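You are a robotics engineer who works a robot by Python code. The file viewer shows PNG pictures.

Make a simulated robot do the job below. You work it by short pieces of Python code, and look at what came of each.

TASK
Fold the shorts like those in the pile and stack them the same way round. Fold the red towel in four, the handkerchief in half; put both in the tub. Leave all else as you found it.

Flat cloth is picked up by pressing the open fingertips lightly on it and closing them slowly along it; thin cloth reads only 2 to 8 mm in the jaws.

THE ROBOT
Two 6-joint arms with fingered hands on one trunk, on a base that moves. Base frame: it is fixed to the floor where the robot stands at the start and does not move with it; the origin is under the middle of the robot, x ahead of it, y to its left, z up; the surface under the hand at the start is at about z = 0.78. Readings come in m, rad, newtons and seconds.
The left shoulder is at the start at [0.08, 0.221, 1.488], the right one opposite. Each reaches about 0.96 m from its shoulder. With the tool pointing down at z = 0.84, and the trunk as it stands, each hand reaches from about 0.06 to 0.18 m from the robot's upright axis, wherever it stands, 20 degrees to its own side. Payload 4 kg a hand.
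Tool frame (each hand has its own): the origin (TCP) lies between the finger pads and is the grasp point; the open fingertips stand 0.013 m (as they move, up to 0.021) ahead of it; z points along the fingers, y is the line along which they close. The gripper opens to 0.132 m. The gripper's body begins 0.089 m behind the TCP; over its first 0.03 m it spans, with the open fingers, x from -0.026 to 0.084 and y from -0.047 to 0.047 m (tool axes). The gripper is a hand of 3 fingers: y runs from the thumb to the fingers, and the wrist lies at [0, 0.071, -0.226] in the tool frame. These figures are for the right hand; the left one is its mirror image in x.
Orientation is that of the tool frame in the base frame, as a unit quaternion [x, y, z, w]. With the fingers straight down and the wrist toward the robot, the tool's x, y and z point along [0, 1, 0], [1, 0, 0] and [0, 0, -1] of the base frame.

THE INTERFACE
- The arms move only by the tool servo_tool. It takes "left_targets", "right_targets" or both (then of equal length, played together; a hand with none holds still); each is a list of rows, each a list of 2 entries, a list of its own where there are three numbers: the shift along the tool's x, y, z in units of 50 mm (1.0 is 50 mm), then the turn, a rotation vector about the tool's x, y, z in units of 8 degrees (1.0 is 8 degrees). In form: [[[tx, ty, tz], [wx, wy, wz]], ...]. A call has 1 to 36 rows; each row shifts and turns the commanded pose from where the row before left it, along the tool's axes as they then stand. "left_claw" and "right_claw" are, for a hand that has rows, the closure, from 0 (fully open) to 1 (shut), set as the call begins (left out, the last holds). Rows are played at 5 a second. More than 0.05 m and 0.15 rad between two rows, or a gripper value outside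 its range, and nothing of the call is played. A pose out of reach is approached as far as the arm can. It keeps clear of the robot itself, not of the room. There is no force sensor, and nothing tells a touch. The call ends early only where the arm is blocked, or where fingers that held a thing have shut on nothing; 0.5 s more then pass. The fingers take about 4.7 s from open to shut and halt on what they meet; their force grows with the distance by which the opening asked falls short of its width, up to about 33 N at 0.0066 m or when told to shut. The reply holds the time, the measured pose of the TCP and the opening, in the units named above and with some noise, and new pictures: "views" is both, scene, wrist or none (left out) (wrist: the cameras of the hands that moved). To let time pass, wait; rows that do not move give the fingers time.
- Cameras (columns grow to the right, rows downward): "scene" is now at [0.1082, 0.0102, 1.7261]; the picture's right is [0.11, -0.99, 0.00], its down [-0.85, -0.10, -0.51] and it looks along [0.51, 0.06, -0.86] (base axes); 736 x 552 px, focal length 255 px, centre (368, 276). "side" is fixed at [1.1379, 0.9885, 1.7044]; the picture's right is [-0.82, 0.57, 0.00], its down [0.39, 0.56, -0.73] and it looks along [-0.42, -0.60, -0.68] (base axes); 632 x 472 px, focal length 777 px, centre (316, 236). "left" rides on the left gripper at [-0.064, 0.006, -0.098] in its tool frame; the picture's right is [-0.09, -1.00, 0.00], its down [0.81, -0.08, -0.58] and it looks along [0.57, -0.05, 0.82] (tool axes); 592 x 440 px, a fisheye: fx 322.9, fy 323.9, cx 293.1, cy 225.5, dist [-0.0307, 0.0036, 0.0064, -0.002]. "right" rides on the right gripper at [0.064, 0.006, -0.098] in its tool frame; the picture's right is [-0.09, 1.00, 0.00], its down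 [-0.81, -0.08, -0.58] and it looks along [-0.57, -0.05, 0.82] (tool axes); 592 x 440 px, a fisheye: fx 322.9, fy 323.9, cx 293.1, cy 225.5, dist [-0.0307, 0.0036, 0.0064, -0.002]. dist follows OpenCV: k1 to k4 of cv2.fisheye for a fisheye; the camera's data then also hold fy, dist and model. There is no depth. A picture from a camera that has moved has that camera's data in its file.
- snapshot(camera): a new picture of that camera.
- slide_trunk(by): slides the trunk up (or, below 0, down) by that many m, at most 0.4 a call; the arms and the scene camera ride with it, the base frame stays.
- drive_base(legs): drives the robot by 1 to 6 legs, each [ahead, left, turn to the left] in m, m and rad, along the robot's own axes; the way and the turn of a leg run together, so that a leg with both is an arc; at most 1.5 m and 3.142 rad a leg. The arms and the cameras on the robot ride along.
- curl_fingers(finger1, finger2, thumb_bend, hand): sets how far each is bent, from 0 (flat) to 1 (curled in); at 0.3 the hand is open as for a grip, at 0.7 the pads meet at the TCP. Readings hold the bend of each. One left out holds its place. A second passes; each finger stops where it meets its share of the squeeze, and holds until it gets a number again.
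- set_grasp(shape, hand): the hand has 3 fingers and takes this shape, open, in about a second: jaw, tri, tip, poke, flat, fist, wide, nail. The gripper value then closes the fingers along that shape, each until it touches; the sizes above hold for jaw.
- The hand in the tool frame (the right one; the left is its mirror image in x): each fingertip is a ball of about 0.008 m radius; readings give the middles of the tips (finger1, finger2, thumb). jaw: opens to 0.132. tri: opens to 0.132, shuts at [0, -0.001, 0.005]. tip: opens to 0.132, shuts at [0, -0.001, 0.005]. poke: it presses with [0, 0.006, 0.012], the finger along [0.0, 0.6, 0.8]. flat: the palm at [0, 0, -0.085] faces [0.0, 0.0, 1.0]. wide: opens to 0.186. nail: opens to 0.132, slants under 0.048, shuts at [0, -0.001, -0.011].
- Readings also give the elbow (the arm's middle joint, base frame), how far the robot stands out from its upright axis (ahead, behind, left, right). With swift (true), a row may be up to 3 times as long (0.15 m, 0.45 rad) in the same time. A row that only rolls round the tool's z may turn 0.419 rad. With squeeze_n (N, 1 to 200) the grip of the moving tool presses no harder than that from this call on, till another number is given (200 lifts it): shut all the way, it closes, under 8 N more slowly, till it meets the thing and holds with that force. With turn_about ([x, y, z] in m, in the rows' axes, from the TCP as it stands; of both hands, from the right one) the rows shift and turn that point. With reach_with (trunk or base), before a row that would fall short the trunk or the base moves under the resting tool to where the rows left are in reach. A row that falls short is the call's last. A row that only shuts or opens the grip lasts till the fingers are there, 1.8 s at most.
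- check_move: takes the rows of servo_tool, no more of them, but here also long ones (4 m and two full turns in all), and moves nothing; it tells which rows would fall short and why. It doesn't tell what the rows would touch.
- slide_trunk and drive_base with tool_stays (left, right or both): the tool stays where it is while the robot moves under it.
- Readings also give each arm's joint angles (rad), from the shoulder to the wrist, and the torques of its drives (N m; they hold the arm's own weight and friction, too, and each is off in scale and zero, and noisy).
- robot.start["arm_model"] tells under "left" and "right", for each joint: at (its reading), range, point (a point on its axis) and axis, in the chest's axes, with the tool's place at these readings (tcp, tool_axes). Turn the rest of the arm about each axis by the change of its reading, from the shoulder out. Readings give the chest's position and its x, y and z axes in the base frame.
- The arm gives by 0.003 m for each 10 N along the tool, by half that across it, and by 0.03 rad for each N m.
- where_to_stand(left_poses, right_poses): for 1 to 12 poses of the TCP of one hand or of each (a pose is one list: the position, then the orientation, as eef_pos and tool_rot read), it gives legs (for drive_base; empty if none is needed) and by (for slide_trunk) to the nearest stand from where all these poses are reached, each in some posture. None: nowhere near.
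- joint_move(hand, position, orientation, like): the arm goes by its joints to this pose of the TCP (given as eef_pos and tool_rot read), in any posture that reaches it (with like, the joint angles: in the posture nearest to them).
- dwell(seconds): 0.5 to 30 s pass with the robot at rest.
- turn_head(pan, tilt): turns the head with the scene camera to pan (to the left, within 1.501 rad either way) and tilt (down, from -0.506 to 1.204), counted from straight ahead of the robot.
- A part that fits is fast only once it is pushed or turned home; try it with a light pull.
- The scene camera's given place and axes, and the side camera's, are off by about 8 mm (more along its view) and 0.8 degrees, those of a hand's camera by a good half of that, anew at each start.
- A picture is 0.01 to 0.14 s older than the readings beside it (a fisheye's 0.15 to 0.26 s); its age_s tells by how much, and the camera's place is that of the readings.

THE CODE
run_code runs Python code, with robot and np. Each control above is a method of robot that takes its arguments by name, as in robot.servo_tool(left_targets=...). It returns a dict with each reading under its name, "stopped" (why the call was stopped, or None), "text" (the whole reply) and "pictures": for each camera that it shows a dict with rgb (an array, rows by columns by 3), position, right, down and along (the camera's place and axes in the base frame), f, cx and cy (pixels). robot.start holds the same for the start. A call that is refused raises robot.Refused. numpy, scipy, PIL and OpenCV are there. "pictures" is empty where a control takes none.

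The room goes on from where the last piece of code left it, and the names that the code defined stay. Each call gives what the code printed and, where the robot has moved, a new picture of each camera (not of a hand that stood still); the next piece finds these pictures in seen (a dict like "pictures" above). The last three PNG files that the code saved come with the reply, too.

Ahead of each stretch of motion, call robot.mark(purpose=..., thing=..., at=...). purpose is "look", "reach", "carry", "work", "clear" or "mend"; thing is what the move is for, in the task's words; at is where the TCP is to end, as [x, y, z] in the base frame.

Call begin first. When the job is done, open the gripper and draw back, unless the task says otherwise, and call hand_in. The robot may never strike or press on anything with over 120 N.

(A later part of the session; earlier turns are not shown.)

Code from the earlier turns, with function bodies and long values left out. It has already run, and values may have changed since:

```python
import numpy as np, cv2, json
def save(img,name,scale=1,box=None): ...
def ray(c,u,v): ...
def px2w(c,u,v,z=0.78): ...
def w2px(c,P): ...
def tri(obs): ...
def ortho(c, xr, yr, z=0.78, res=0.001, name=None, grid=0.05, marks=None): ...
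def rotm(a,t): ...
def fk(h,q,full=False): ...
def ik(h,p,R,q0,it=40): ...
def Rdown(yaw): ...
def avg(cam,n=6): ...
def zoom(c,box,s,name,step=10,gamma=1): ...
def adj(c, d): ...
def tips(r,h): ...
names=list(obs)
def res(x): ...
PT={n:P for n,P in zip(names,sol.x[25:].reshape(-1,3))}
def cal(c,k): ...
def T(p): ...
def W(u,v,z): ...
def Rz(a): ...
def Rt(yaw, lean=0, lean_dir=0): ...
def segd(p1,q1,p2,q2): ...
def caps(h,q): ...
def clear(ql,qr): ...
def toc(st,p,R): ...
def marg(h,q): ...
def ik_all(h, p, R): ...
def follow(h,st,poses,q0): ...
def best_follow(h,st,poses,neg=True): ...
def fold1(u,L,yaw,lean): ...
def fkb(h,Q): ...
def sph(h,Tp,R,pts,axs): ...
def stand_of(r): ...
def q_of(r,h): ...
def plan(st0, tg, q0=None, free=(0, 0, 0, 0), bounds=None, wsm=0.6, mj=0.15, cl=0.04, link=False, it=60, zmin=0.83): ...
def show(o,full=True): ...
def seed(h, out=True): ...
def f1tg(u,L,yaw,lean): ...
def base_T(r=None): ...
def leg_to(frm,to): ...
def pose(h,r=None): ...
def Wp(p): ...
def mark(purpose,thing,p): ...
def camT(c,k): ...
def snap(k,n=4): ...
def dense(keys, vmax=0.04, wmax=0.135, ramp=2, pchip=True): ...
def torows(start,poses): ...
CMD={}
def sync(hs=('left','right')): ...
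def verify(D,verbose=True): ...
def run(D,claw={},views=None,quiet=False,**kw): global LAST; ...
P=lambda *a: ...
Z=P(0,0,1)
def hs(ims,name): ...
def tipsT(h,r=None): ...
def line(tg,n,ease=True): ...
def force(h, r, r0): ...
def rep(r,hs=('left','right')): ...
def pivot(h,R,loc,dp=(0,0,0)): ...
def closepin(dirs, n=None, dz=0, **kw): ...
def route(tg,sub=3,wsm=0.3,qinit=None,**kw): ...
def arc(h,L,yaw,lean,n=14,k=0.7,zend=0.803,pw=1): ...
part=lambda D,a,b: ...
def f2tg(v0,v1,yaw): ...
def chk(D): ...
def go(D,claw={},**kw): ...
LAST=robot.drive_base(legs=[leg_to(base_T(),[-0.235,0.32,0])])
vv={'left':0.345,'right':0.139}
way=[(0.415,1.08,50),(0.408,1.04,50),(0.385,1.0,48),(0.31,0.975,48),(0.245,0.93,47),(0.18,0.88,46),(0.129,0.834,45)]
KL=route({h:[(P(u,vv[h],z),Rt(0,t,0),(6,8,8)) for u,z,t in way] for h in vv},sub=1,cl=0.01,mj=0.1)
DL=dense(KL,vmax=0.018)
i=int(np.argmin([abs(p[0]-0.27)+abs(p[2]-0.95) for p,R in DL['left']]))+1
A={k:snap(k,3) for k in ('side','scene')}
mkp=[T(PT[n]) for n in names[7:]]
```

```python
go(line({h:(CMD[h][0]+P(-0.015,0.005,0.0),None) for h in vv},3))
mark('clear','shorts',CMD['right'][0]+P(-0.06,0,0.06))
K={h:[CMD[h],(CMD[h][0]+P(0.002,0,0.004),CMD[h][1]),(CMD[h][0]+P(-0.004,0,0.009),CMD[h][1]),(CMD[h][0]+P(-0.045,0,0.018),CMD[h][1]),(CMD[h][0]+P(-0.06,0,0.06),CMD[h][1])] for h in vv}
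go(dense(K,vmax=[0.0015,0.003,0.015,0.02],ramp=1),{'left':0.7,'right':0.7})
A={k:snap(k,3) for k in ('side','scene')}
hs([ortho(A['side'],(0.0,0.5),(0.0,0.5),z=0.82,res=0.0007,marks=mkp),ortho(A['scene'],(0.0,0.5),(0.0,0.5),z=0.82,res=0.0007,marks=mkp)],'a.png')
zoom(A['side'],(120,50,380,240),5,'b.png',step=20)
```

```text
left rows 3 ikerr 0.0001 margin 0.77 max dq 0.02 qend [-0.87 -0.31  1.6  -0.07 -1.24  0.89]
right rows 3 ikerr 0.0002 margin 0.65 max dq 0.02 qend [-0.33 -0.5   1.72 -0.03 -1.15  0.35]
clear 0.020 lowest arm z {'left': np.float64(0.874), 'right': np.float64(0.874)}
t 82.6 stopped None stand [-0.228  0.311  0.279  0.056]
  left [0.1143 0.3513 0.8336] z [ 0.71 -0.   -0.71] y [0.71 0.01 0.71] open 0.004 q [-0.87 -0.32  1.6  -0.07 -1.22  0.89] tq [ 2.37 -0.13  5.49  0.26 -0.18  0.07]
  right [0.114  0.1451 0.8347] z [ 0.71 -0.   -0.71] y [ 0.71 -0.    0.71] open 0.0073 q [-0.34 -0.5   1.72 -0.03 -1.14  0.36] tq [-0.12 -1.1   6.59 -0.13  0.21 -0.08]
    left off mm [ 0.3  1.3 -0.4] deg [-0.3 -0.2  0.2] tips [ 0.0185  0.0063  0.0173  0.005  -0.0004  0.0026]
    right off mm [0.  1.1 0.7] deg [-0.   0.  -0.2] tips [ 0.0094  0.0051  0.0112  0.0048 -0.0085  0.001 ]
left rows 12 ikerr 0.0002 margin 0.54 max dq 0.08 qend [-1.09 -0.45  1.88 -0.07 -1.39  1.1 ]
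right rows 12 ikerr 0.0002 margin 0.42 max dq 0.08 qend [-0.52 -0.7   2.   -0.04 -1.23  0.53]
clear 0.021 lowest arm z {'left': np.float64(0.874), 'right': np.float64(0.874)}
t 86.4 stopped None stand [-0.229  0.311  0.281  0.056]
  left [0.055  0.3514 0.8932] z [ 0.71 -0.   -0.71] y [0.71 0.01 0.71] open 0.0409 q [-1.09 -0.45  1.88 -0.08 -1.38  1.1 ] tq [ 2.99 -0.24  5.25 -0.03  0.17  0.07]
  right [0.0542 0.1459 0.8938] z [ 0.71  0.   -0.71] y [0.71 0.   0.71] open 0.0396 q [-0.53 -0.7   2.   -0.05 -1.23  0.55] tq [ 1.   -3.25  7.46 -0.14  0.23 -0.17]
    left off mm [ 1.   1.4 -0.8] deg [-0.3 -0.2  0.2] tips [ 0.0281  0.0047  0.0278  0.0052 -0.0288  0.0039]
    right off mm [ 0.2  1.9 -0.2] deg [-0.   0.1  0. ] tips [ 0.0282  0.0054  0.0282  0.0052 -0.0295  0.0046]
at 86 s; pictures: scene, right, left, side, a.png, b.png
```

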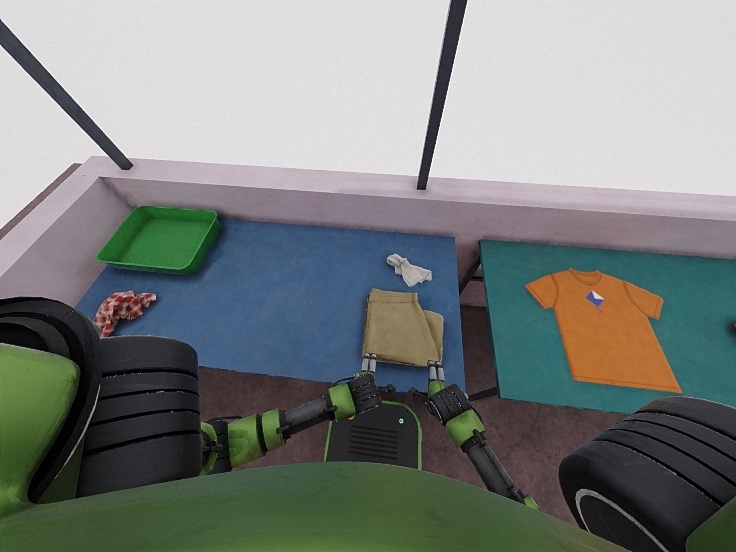

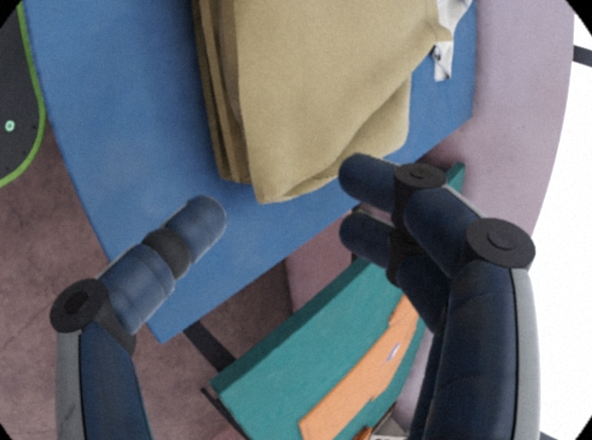

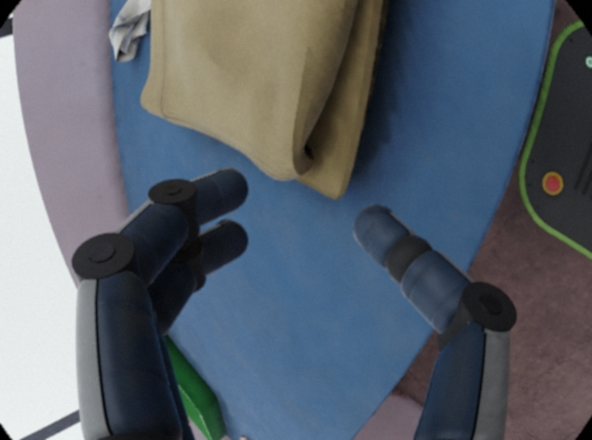

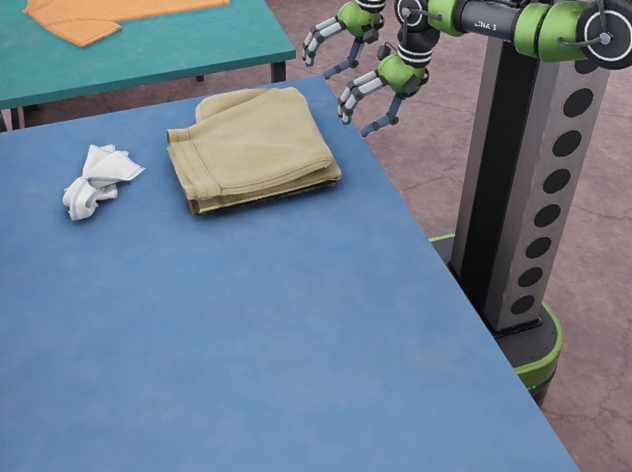

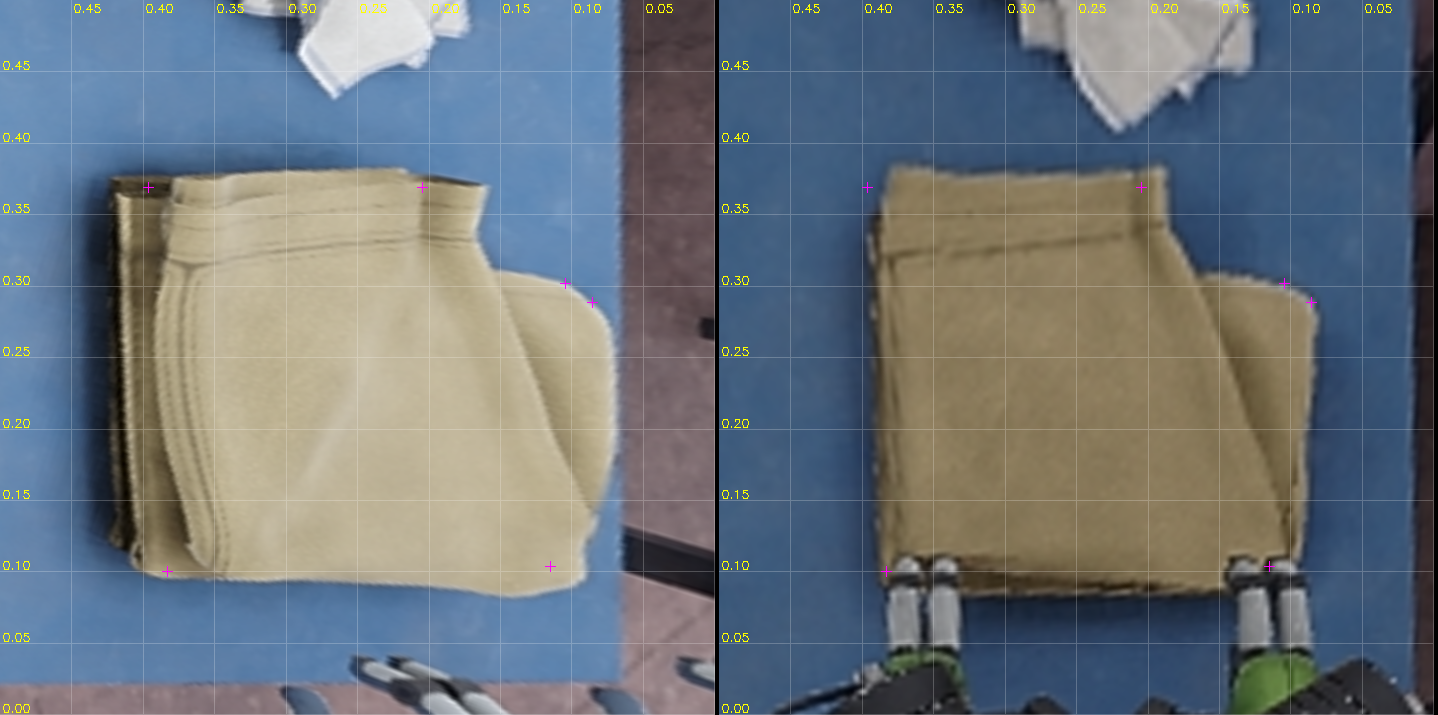

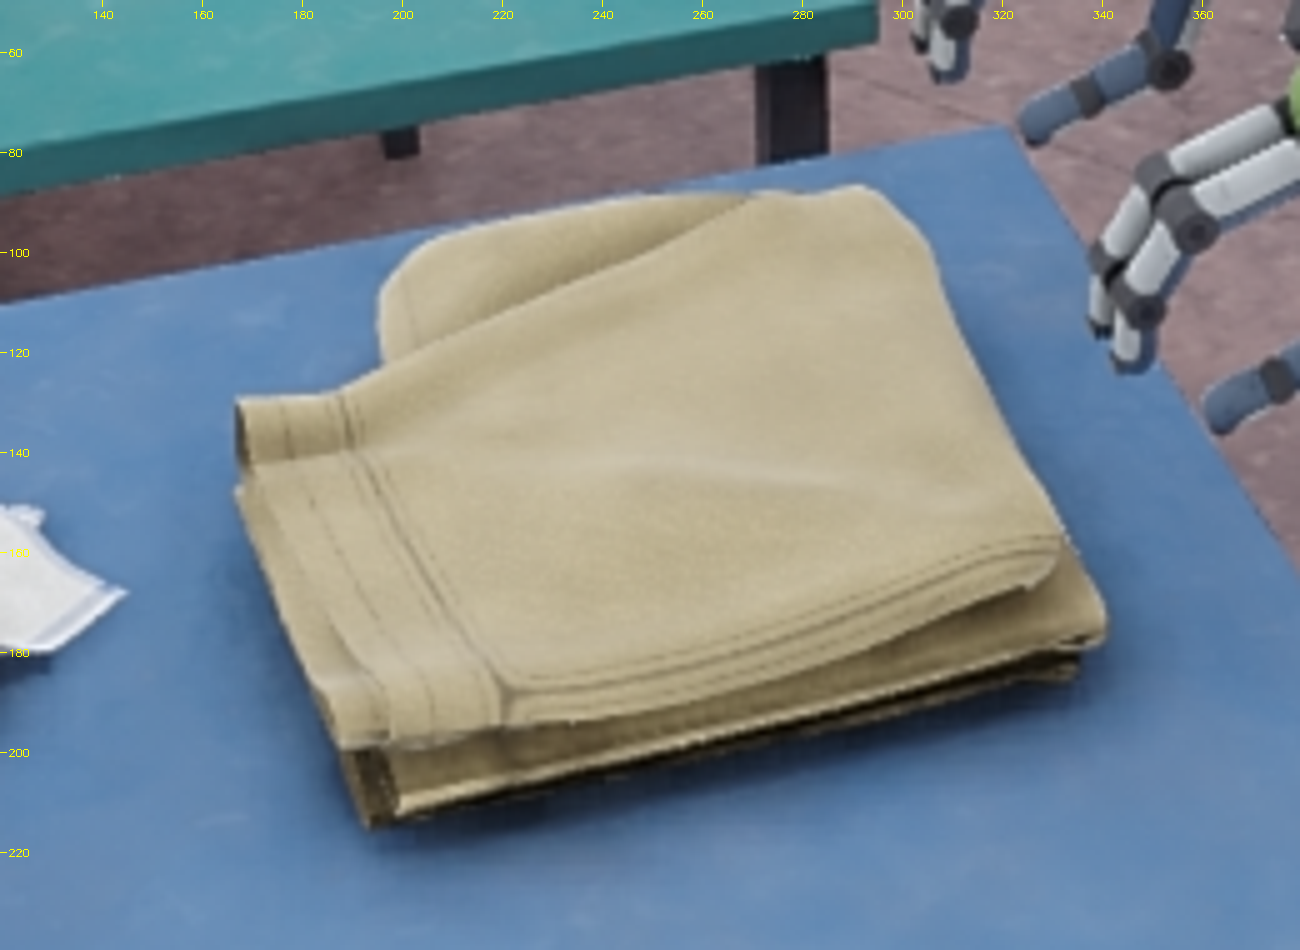

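```python
mark('reach','red towel',P(-0.04,1.33,0.893))
LAST=robot.drive_base(legs=[leg_to(base_T(),[-0.33,1.28,0])]); rep(LAST); sync()
B0={k:snap(k,6) for k in ('scene','left','right')}
hs([ortho(B0['scene'],(-0.05,0.35),(1.25,1.6),z=0.79,res=0.0005),ortho(B0['left'],(-0.05,0.35),(1.25,1.6),z=0.79,res=0.0005)],'a.png')
save(B0['left']['rgb'],'b.png',2.5)
```

```text
t 91.7 stopped None stand [-0.328  1.267 -0.586  0.056]
  left [-0.0436  1.3028  0.8932] z [ 0.71 -0.01 -0.71] y [ 0.71 -0.01  0.71] open 0.0409 q [-1.09 -0.45  1.87 -0.08 -1.38  1.1 ] tq [ 2.22  0.08  5.42 -0.07  0.07  0.15]
  right [-0.0475  1.0978  0.8936] z [ 0.7  -0.01 -0.71] y [ 0.71 -0.01  0.7 ] open 0.0396 q [-0.53 -0.7   2.   -0.04 -1.23  0.55] tq [ 0.75 -3.75  7.55 -0.18  0.35 -0.2 ]
at 92 s; pictures: scene, right, left, side, a.png, b.png
```

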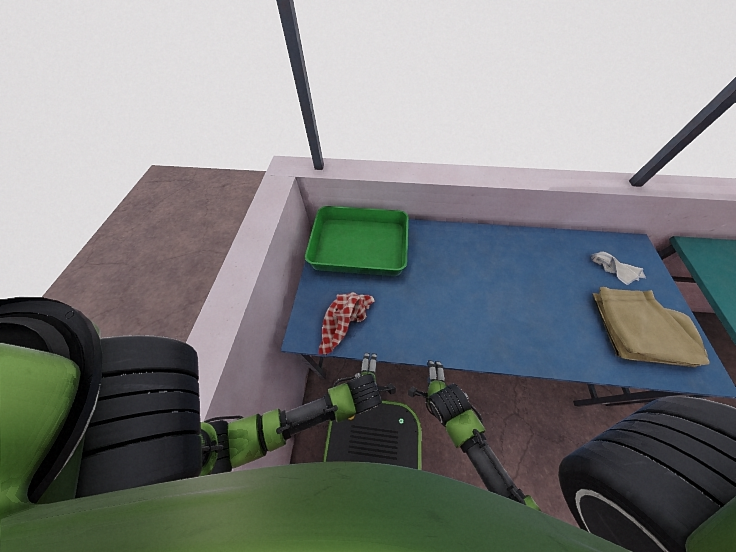

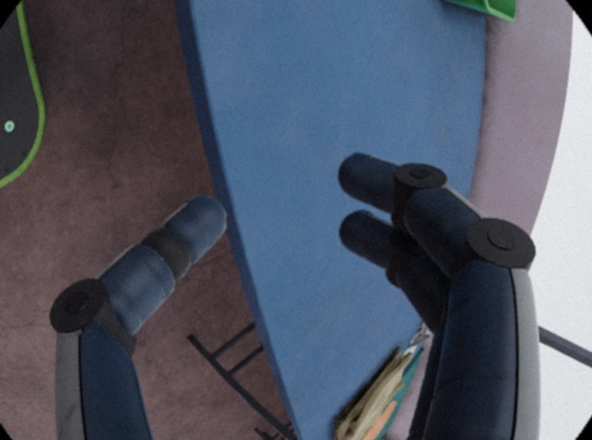

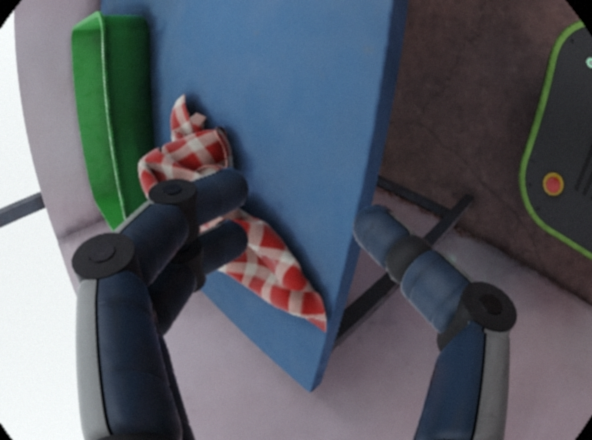

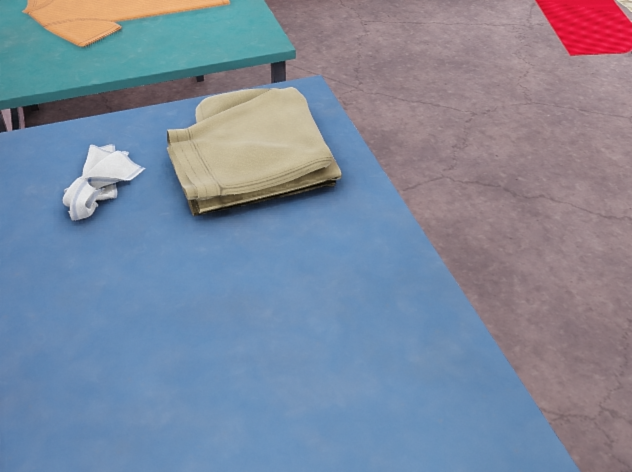

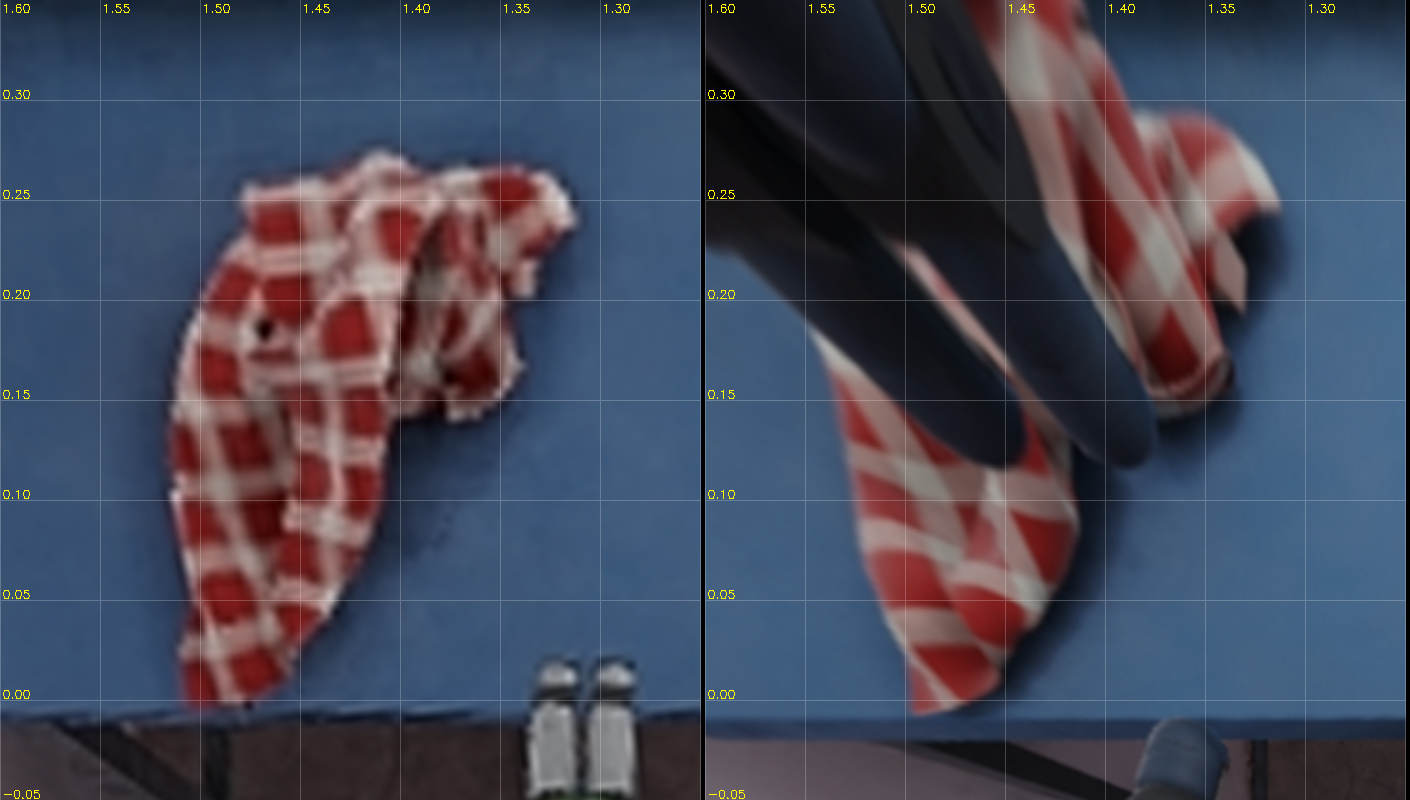

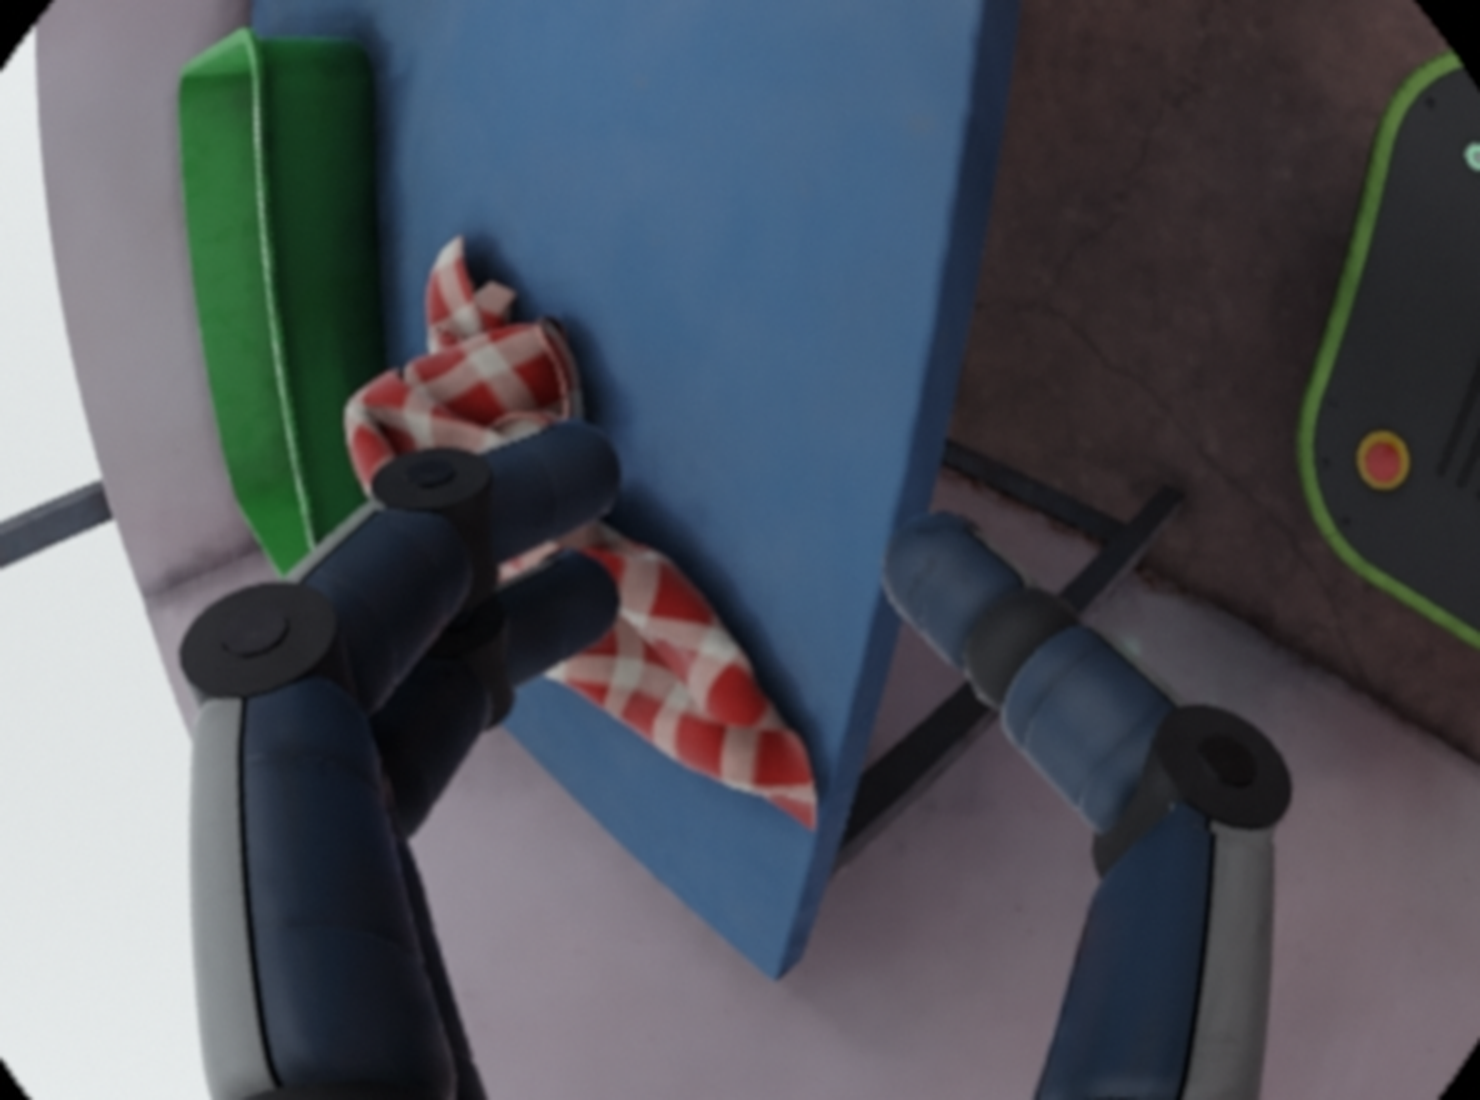

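```python
def yaws(h,p,st=None,lean=0,ld=0):
    st=stand_of(LAST)-[0.005,0.003,0,0] if st is None else st; out=[]
    for y in range(-180,180,15):
        s=[q for q in ik_all(h,*toc(st,p,Rt(y,lean,ld))) if q[5]<0]
        if s: out.append('%d:%.2f'%(y,max(marg(h,q) for q in s)))
    return ' '.join(out)
for dz in (0.056,0.0):
    st=stand_of(LAST); st[3]=dz
    print(dz,'L',yaws('left',P(0.02,1.485,0.795),st)); print(dz,'R',yaws('right',P(0.205,1.335,0.795),st))
```

```text
0.056 L -165:0.54 -150:0.79 -135:0.82 -120:0.86 -105:0.68 -90:0.52 -75:0.39 -60:0.27 -45:0.18 -30:0.12 -15:0.08 0:0.07 15:0.09 30:0.13 45:0.19 60:0.29 75:0.40 90:0.54 105:0.70 120:0.86 135:0.81 150:0.78 165:0.47
0.056 R -180:0.39 -165:0.47 -135:0.42 -120:0.42 -105:0.29 165:0.21
0.0 L -165:0.44 -150:0.64 -135:0.66 -120:0.69 -105:0.55 -90:0.39 -75:0.25 -60:0.12 -45:0.03 45:0.04 60:0.14 75:0.26 90:0.41 105:0.58 120:0.69 135:0.66 150:0.63 165:0.38
0.0 R -180:0.79 -165:0.41 -135:0.27 -120:0.68 -105:0.74 -90:0.65 -75:0.52 -60:0.32 120:0.22 135:0.47 150:0.61 165:0.72
at 92 s; pictures: none, as the robot has not moved
```

```python
K=route({'left':[(P(0.015,1.485,0.85),Rt(-25,8,-10),(10,10,10))],'right':[(P(0.185,1.305,0.885),Rt(-120,8,30),(10,10,10))]},sub=6,wsm=1.0,mj=0.08)
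mark('reach','red towel',K['left'][-1][0])
go(dense(K),{'left':0.68,'right':0.68})
B1={k:snap(k,5) for k in ('scene','left','right')}
save(B1['left']['rgb'],'a.png',2.5); save(B1['right']['rgb'],'b.png',2.5)
```

```text
left plan err 0.0008 rot dev [1. 1. 1.] end dev [-1.  0.  0.]
right plan err 0.0007 rot dev [0. 1. 1.] end dev [ 0. -0. -0.]
left rows 19 ikerr 0.0001 margin 0.07 max dq 0.11 qend [-0.08 -0.21  1.64 -0.23 -1.93 -0.36]
right rows 19 ikerr 0.0001 margin 0.49 max dq 0.11 qend [-0.46  0.11  1.34  0.55 -0.79  2.26]
clear 0.019 lowest arm z {'left': np.float64(0.924), 'right': np.float64(0.934)}
t 96.6 stopped None stand [-0.326  1.269 -0.586  0.056]
  left [0.0155 1.4863 0.8501] z [ 0.15 -0.03 -0.99] y [ 0.89 -0.42  0.15] open 0.0426 q [-0.08 -0.22  1.65 -0.22 -1.93 -0.36] tq [ 2.37  4.3   4.9   0.02 -0.27  0.13]
  right [0.1848 1.3058 0.8851] z [ 0.12  0.07 -0.99] y [-0.48 -0.87 -0.12] open 0.0413 q [-0.46  0.11  1.35  0.55 -0.79  2.26] tq [ 0.52 10.3   8.45  0.16  0.56 -0.12]
    left off mm [0.5 1.3 0.1] deg [-0.1  0.  -0. ] tips [ 0.0292  0.0062  0.0288  0.0045 -0.0304  0.004 ]
    right off mm [-0.2  0.8  0.1] deg [-0.2 -0.   0.3] tips [ 0.0285  0.005   0.0285  0.0047 -0.0302  0.0039]
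at 97 s; pictures: scene, right, left, side, a.png, b.png
```

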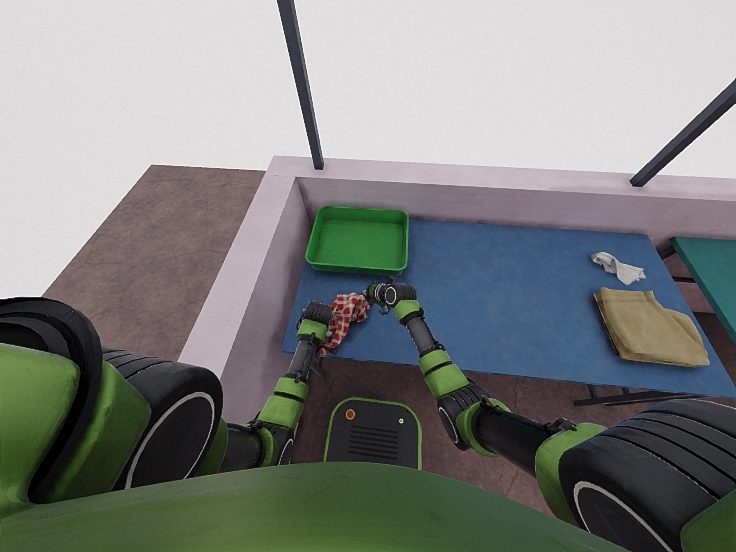

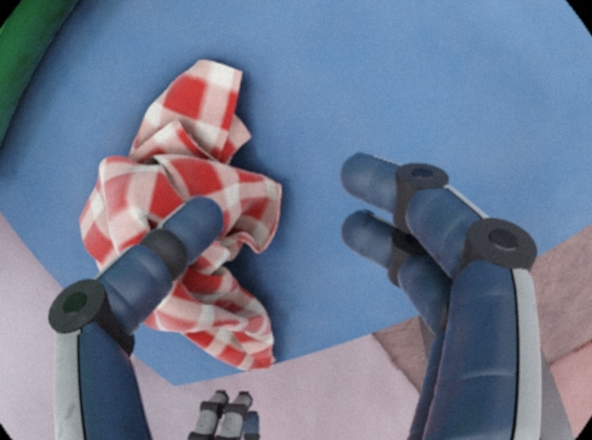

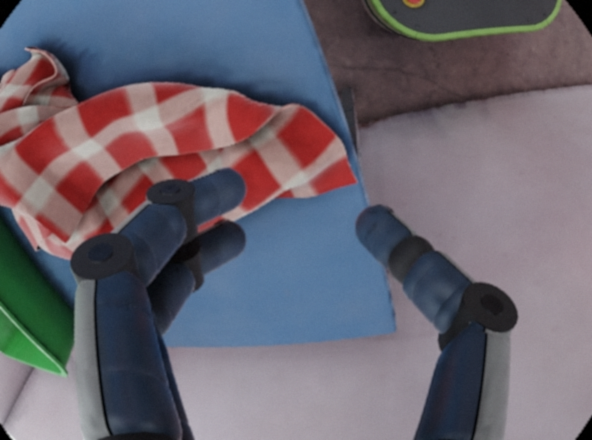

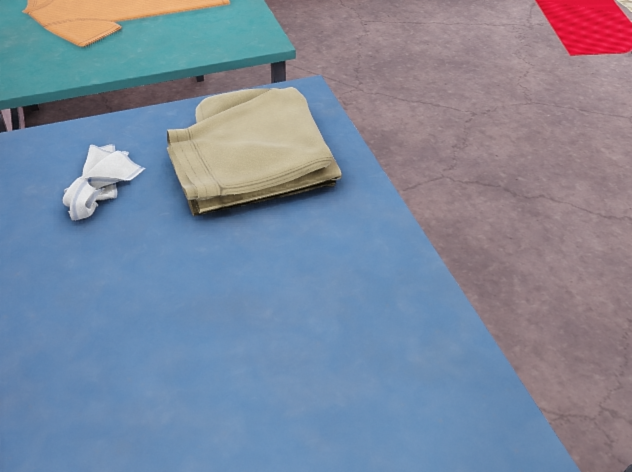

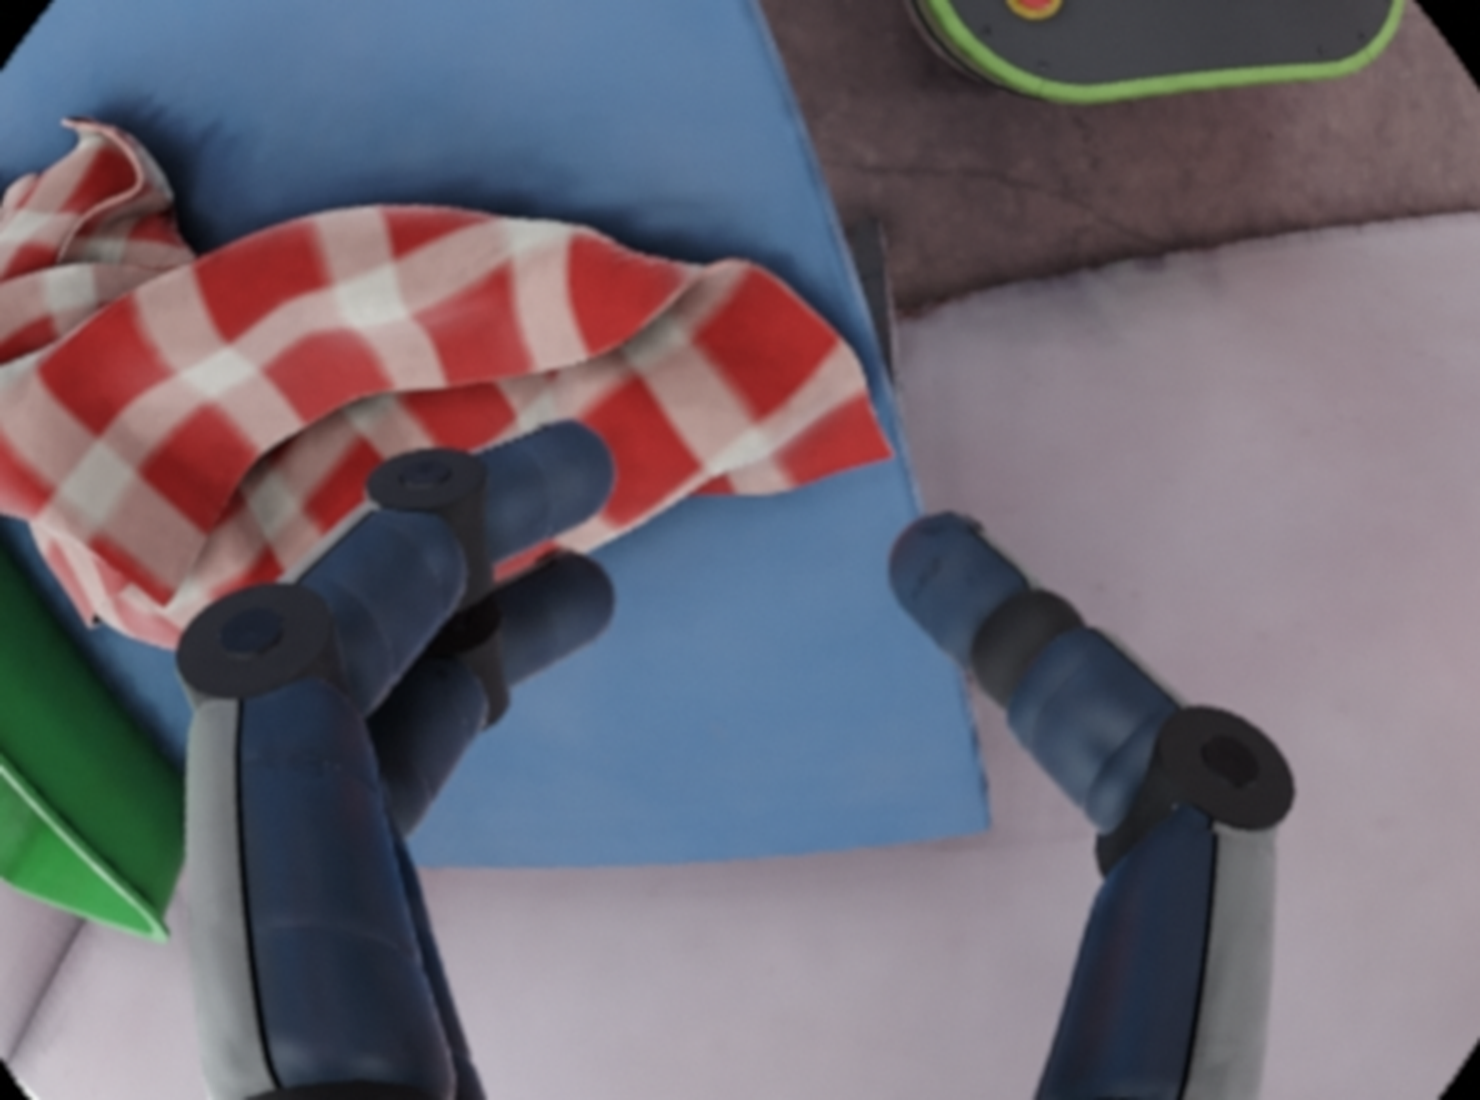

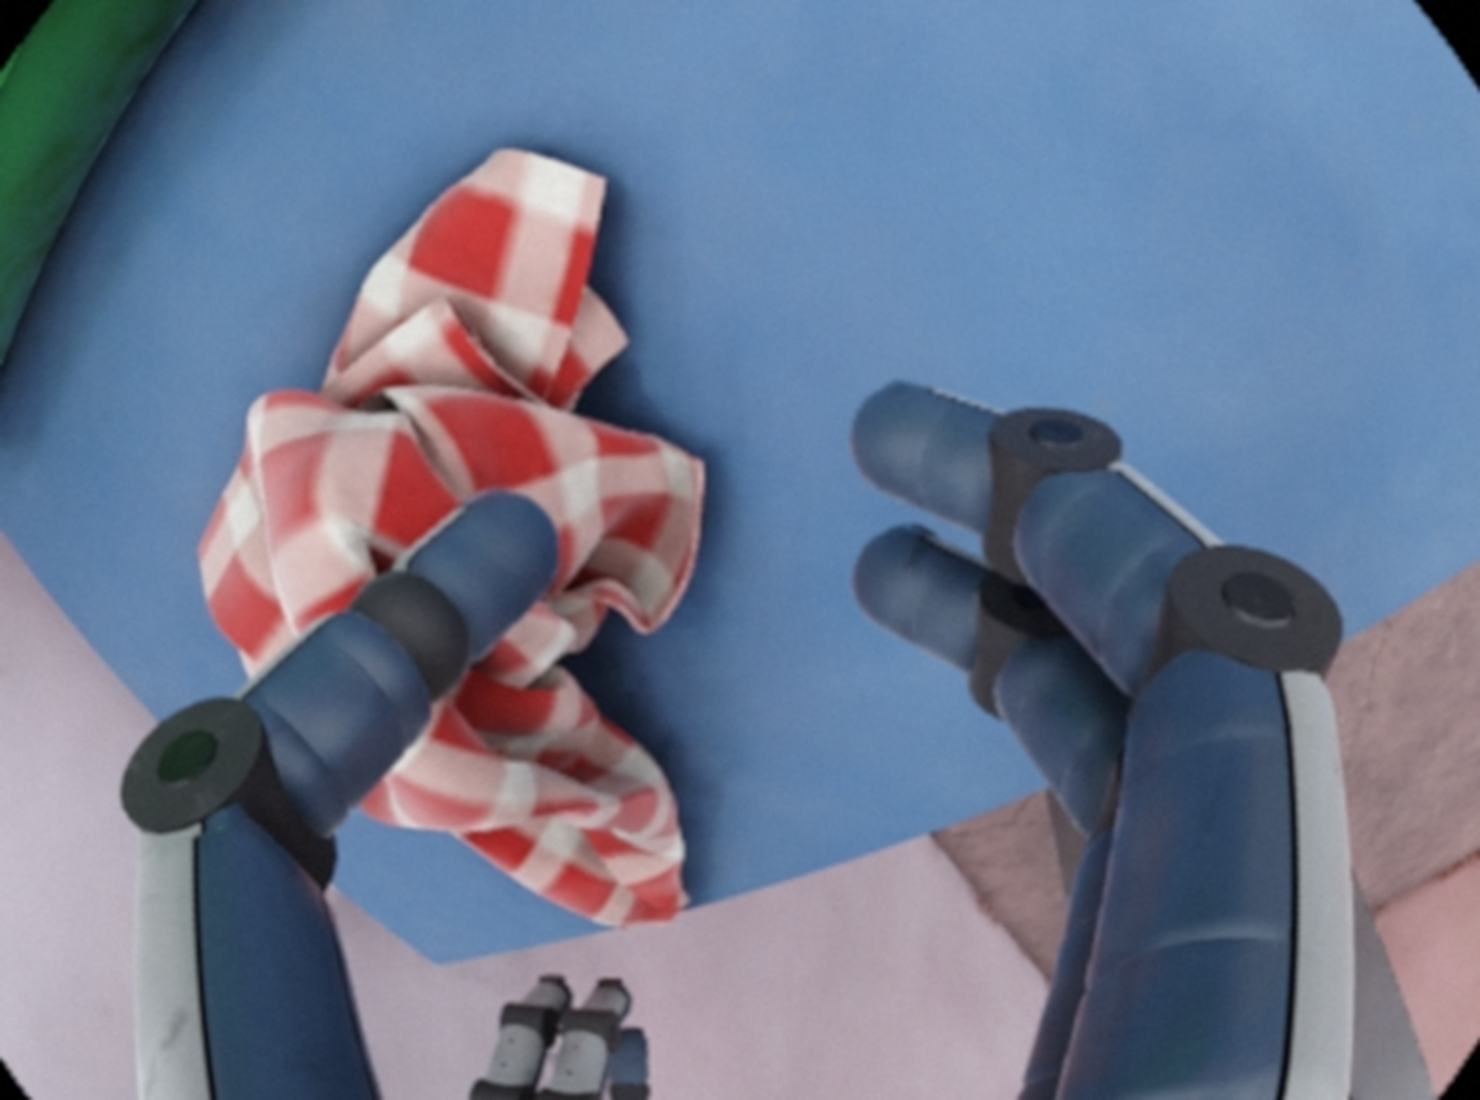

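```python
ortho(B1['left'],(-0.04,0.12),(1.40,1.56),z=0.783,res=0.0002,grid=0.02,marks=tipsT('left'),name='a.png')
zoom(B1['left'],(0,30,200,300),5,'b.png',step=20,gamma=0.8)
zoom(B0['scene'],(310,285,385,360),13,'c.png',gamma=0.8)
```

```text
at 97 s; pictures: a.png, b.png, c.png
```

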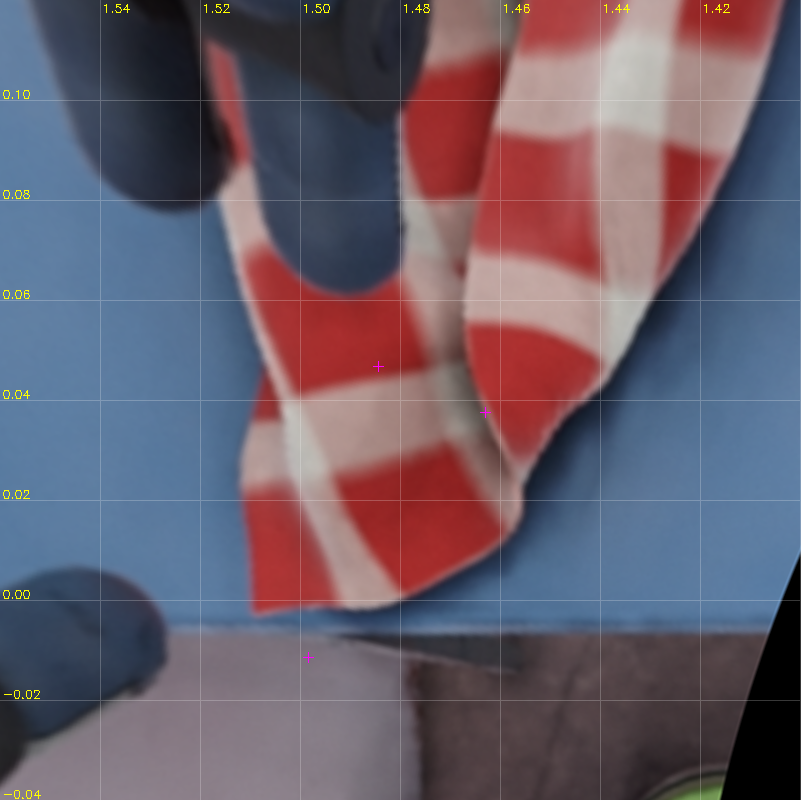

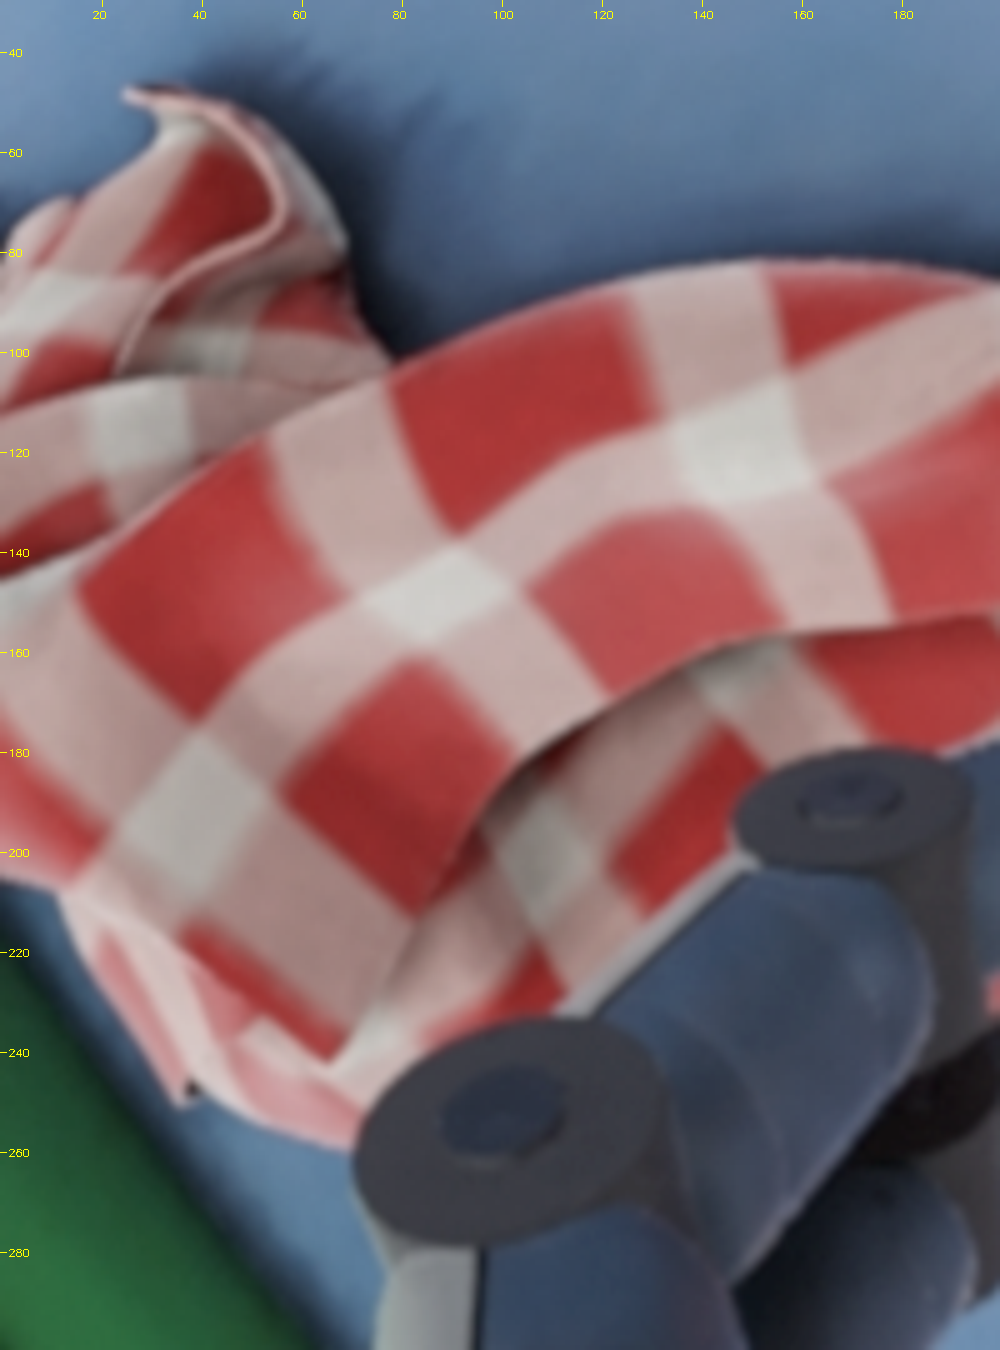

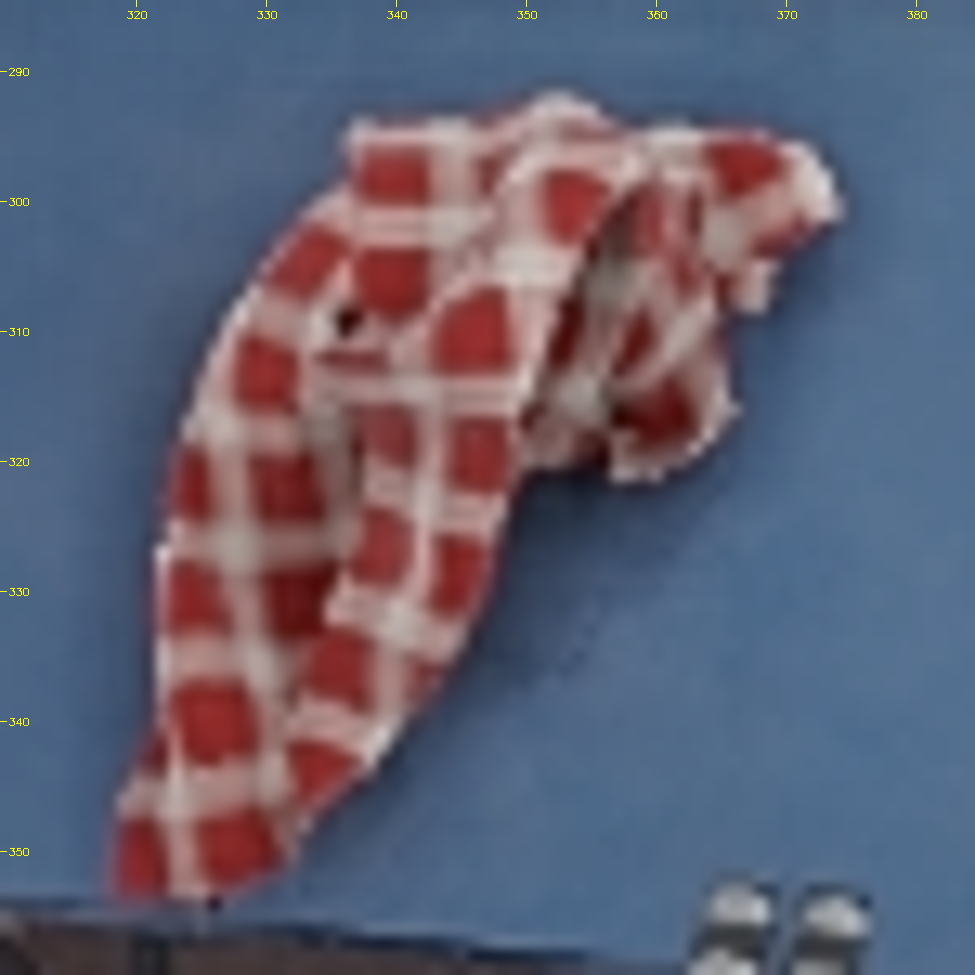

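```python
sync()
gA=P(0.0265,1.4935,0); RA=Rt(-20,-0.5,-20)
K={'left':[CMD['left'],(gA+Z*0.815,Rt(-20,2,-20)),(gA+Z*0.797,RA)]}
mark('reach','red towel',gA+Z*0.793)
go(dense(K,vmax=[0.02,0.008],ramp=1),{'left':0.73}); ref=LAST
print(tipsT('left'))
c=snap('left',3)
ortho(c,(-0.04,0.12),(1.40,1.56),z=0.782,res=0.0002,grid=0.02,marks=tipsT('left'),name='a.png')
```

```text
left rows 6 ikerr 0.0002 margin 0.06 max dq 0.12 qend [-0.05 -0.02  1.27 -0.2  -1.93 -0.3 ]
clear 0.056 lowest arm z {'left': np.float64(0.874), 'right': np.float64(0.961)}
t 98.1 stopped None stand [-0.325  1.269 -0.586  0.056]
  left [0.0262 1.4932 0.7974] z [-0.  0. -1.] y [ 0.94 -0.34 -0.01] open 0.0347 q [-0.05 -0.03  1.28 -0.2  -1.92 -0.29] tq [ 1.86  9.19  3.99  0.18 -0.3   0.14]
    left off mm [-0.3 -0.3  0.4] deg [ 0.1 -0.2 -0.1] tips [ 0.0249  0.0038  0.0254  0.0053 -0.0271  0.0036]
[[0.0453 1.473  0.7934]
 [0.0541 1.4955 0.792 ]
 [0.0008 1.5027 0.7939]]
at 98 s; pictures: scene, left, side, a.png
```

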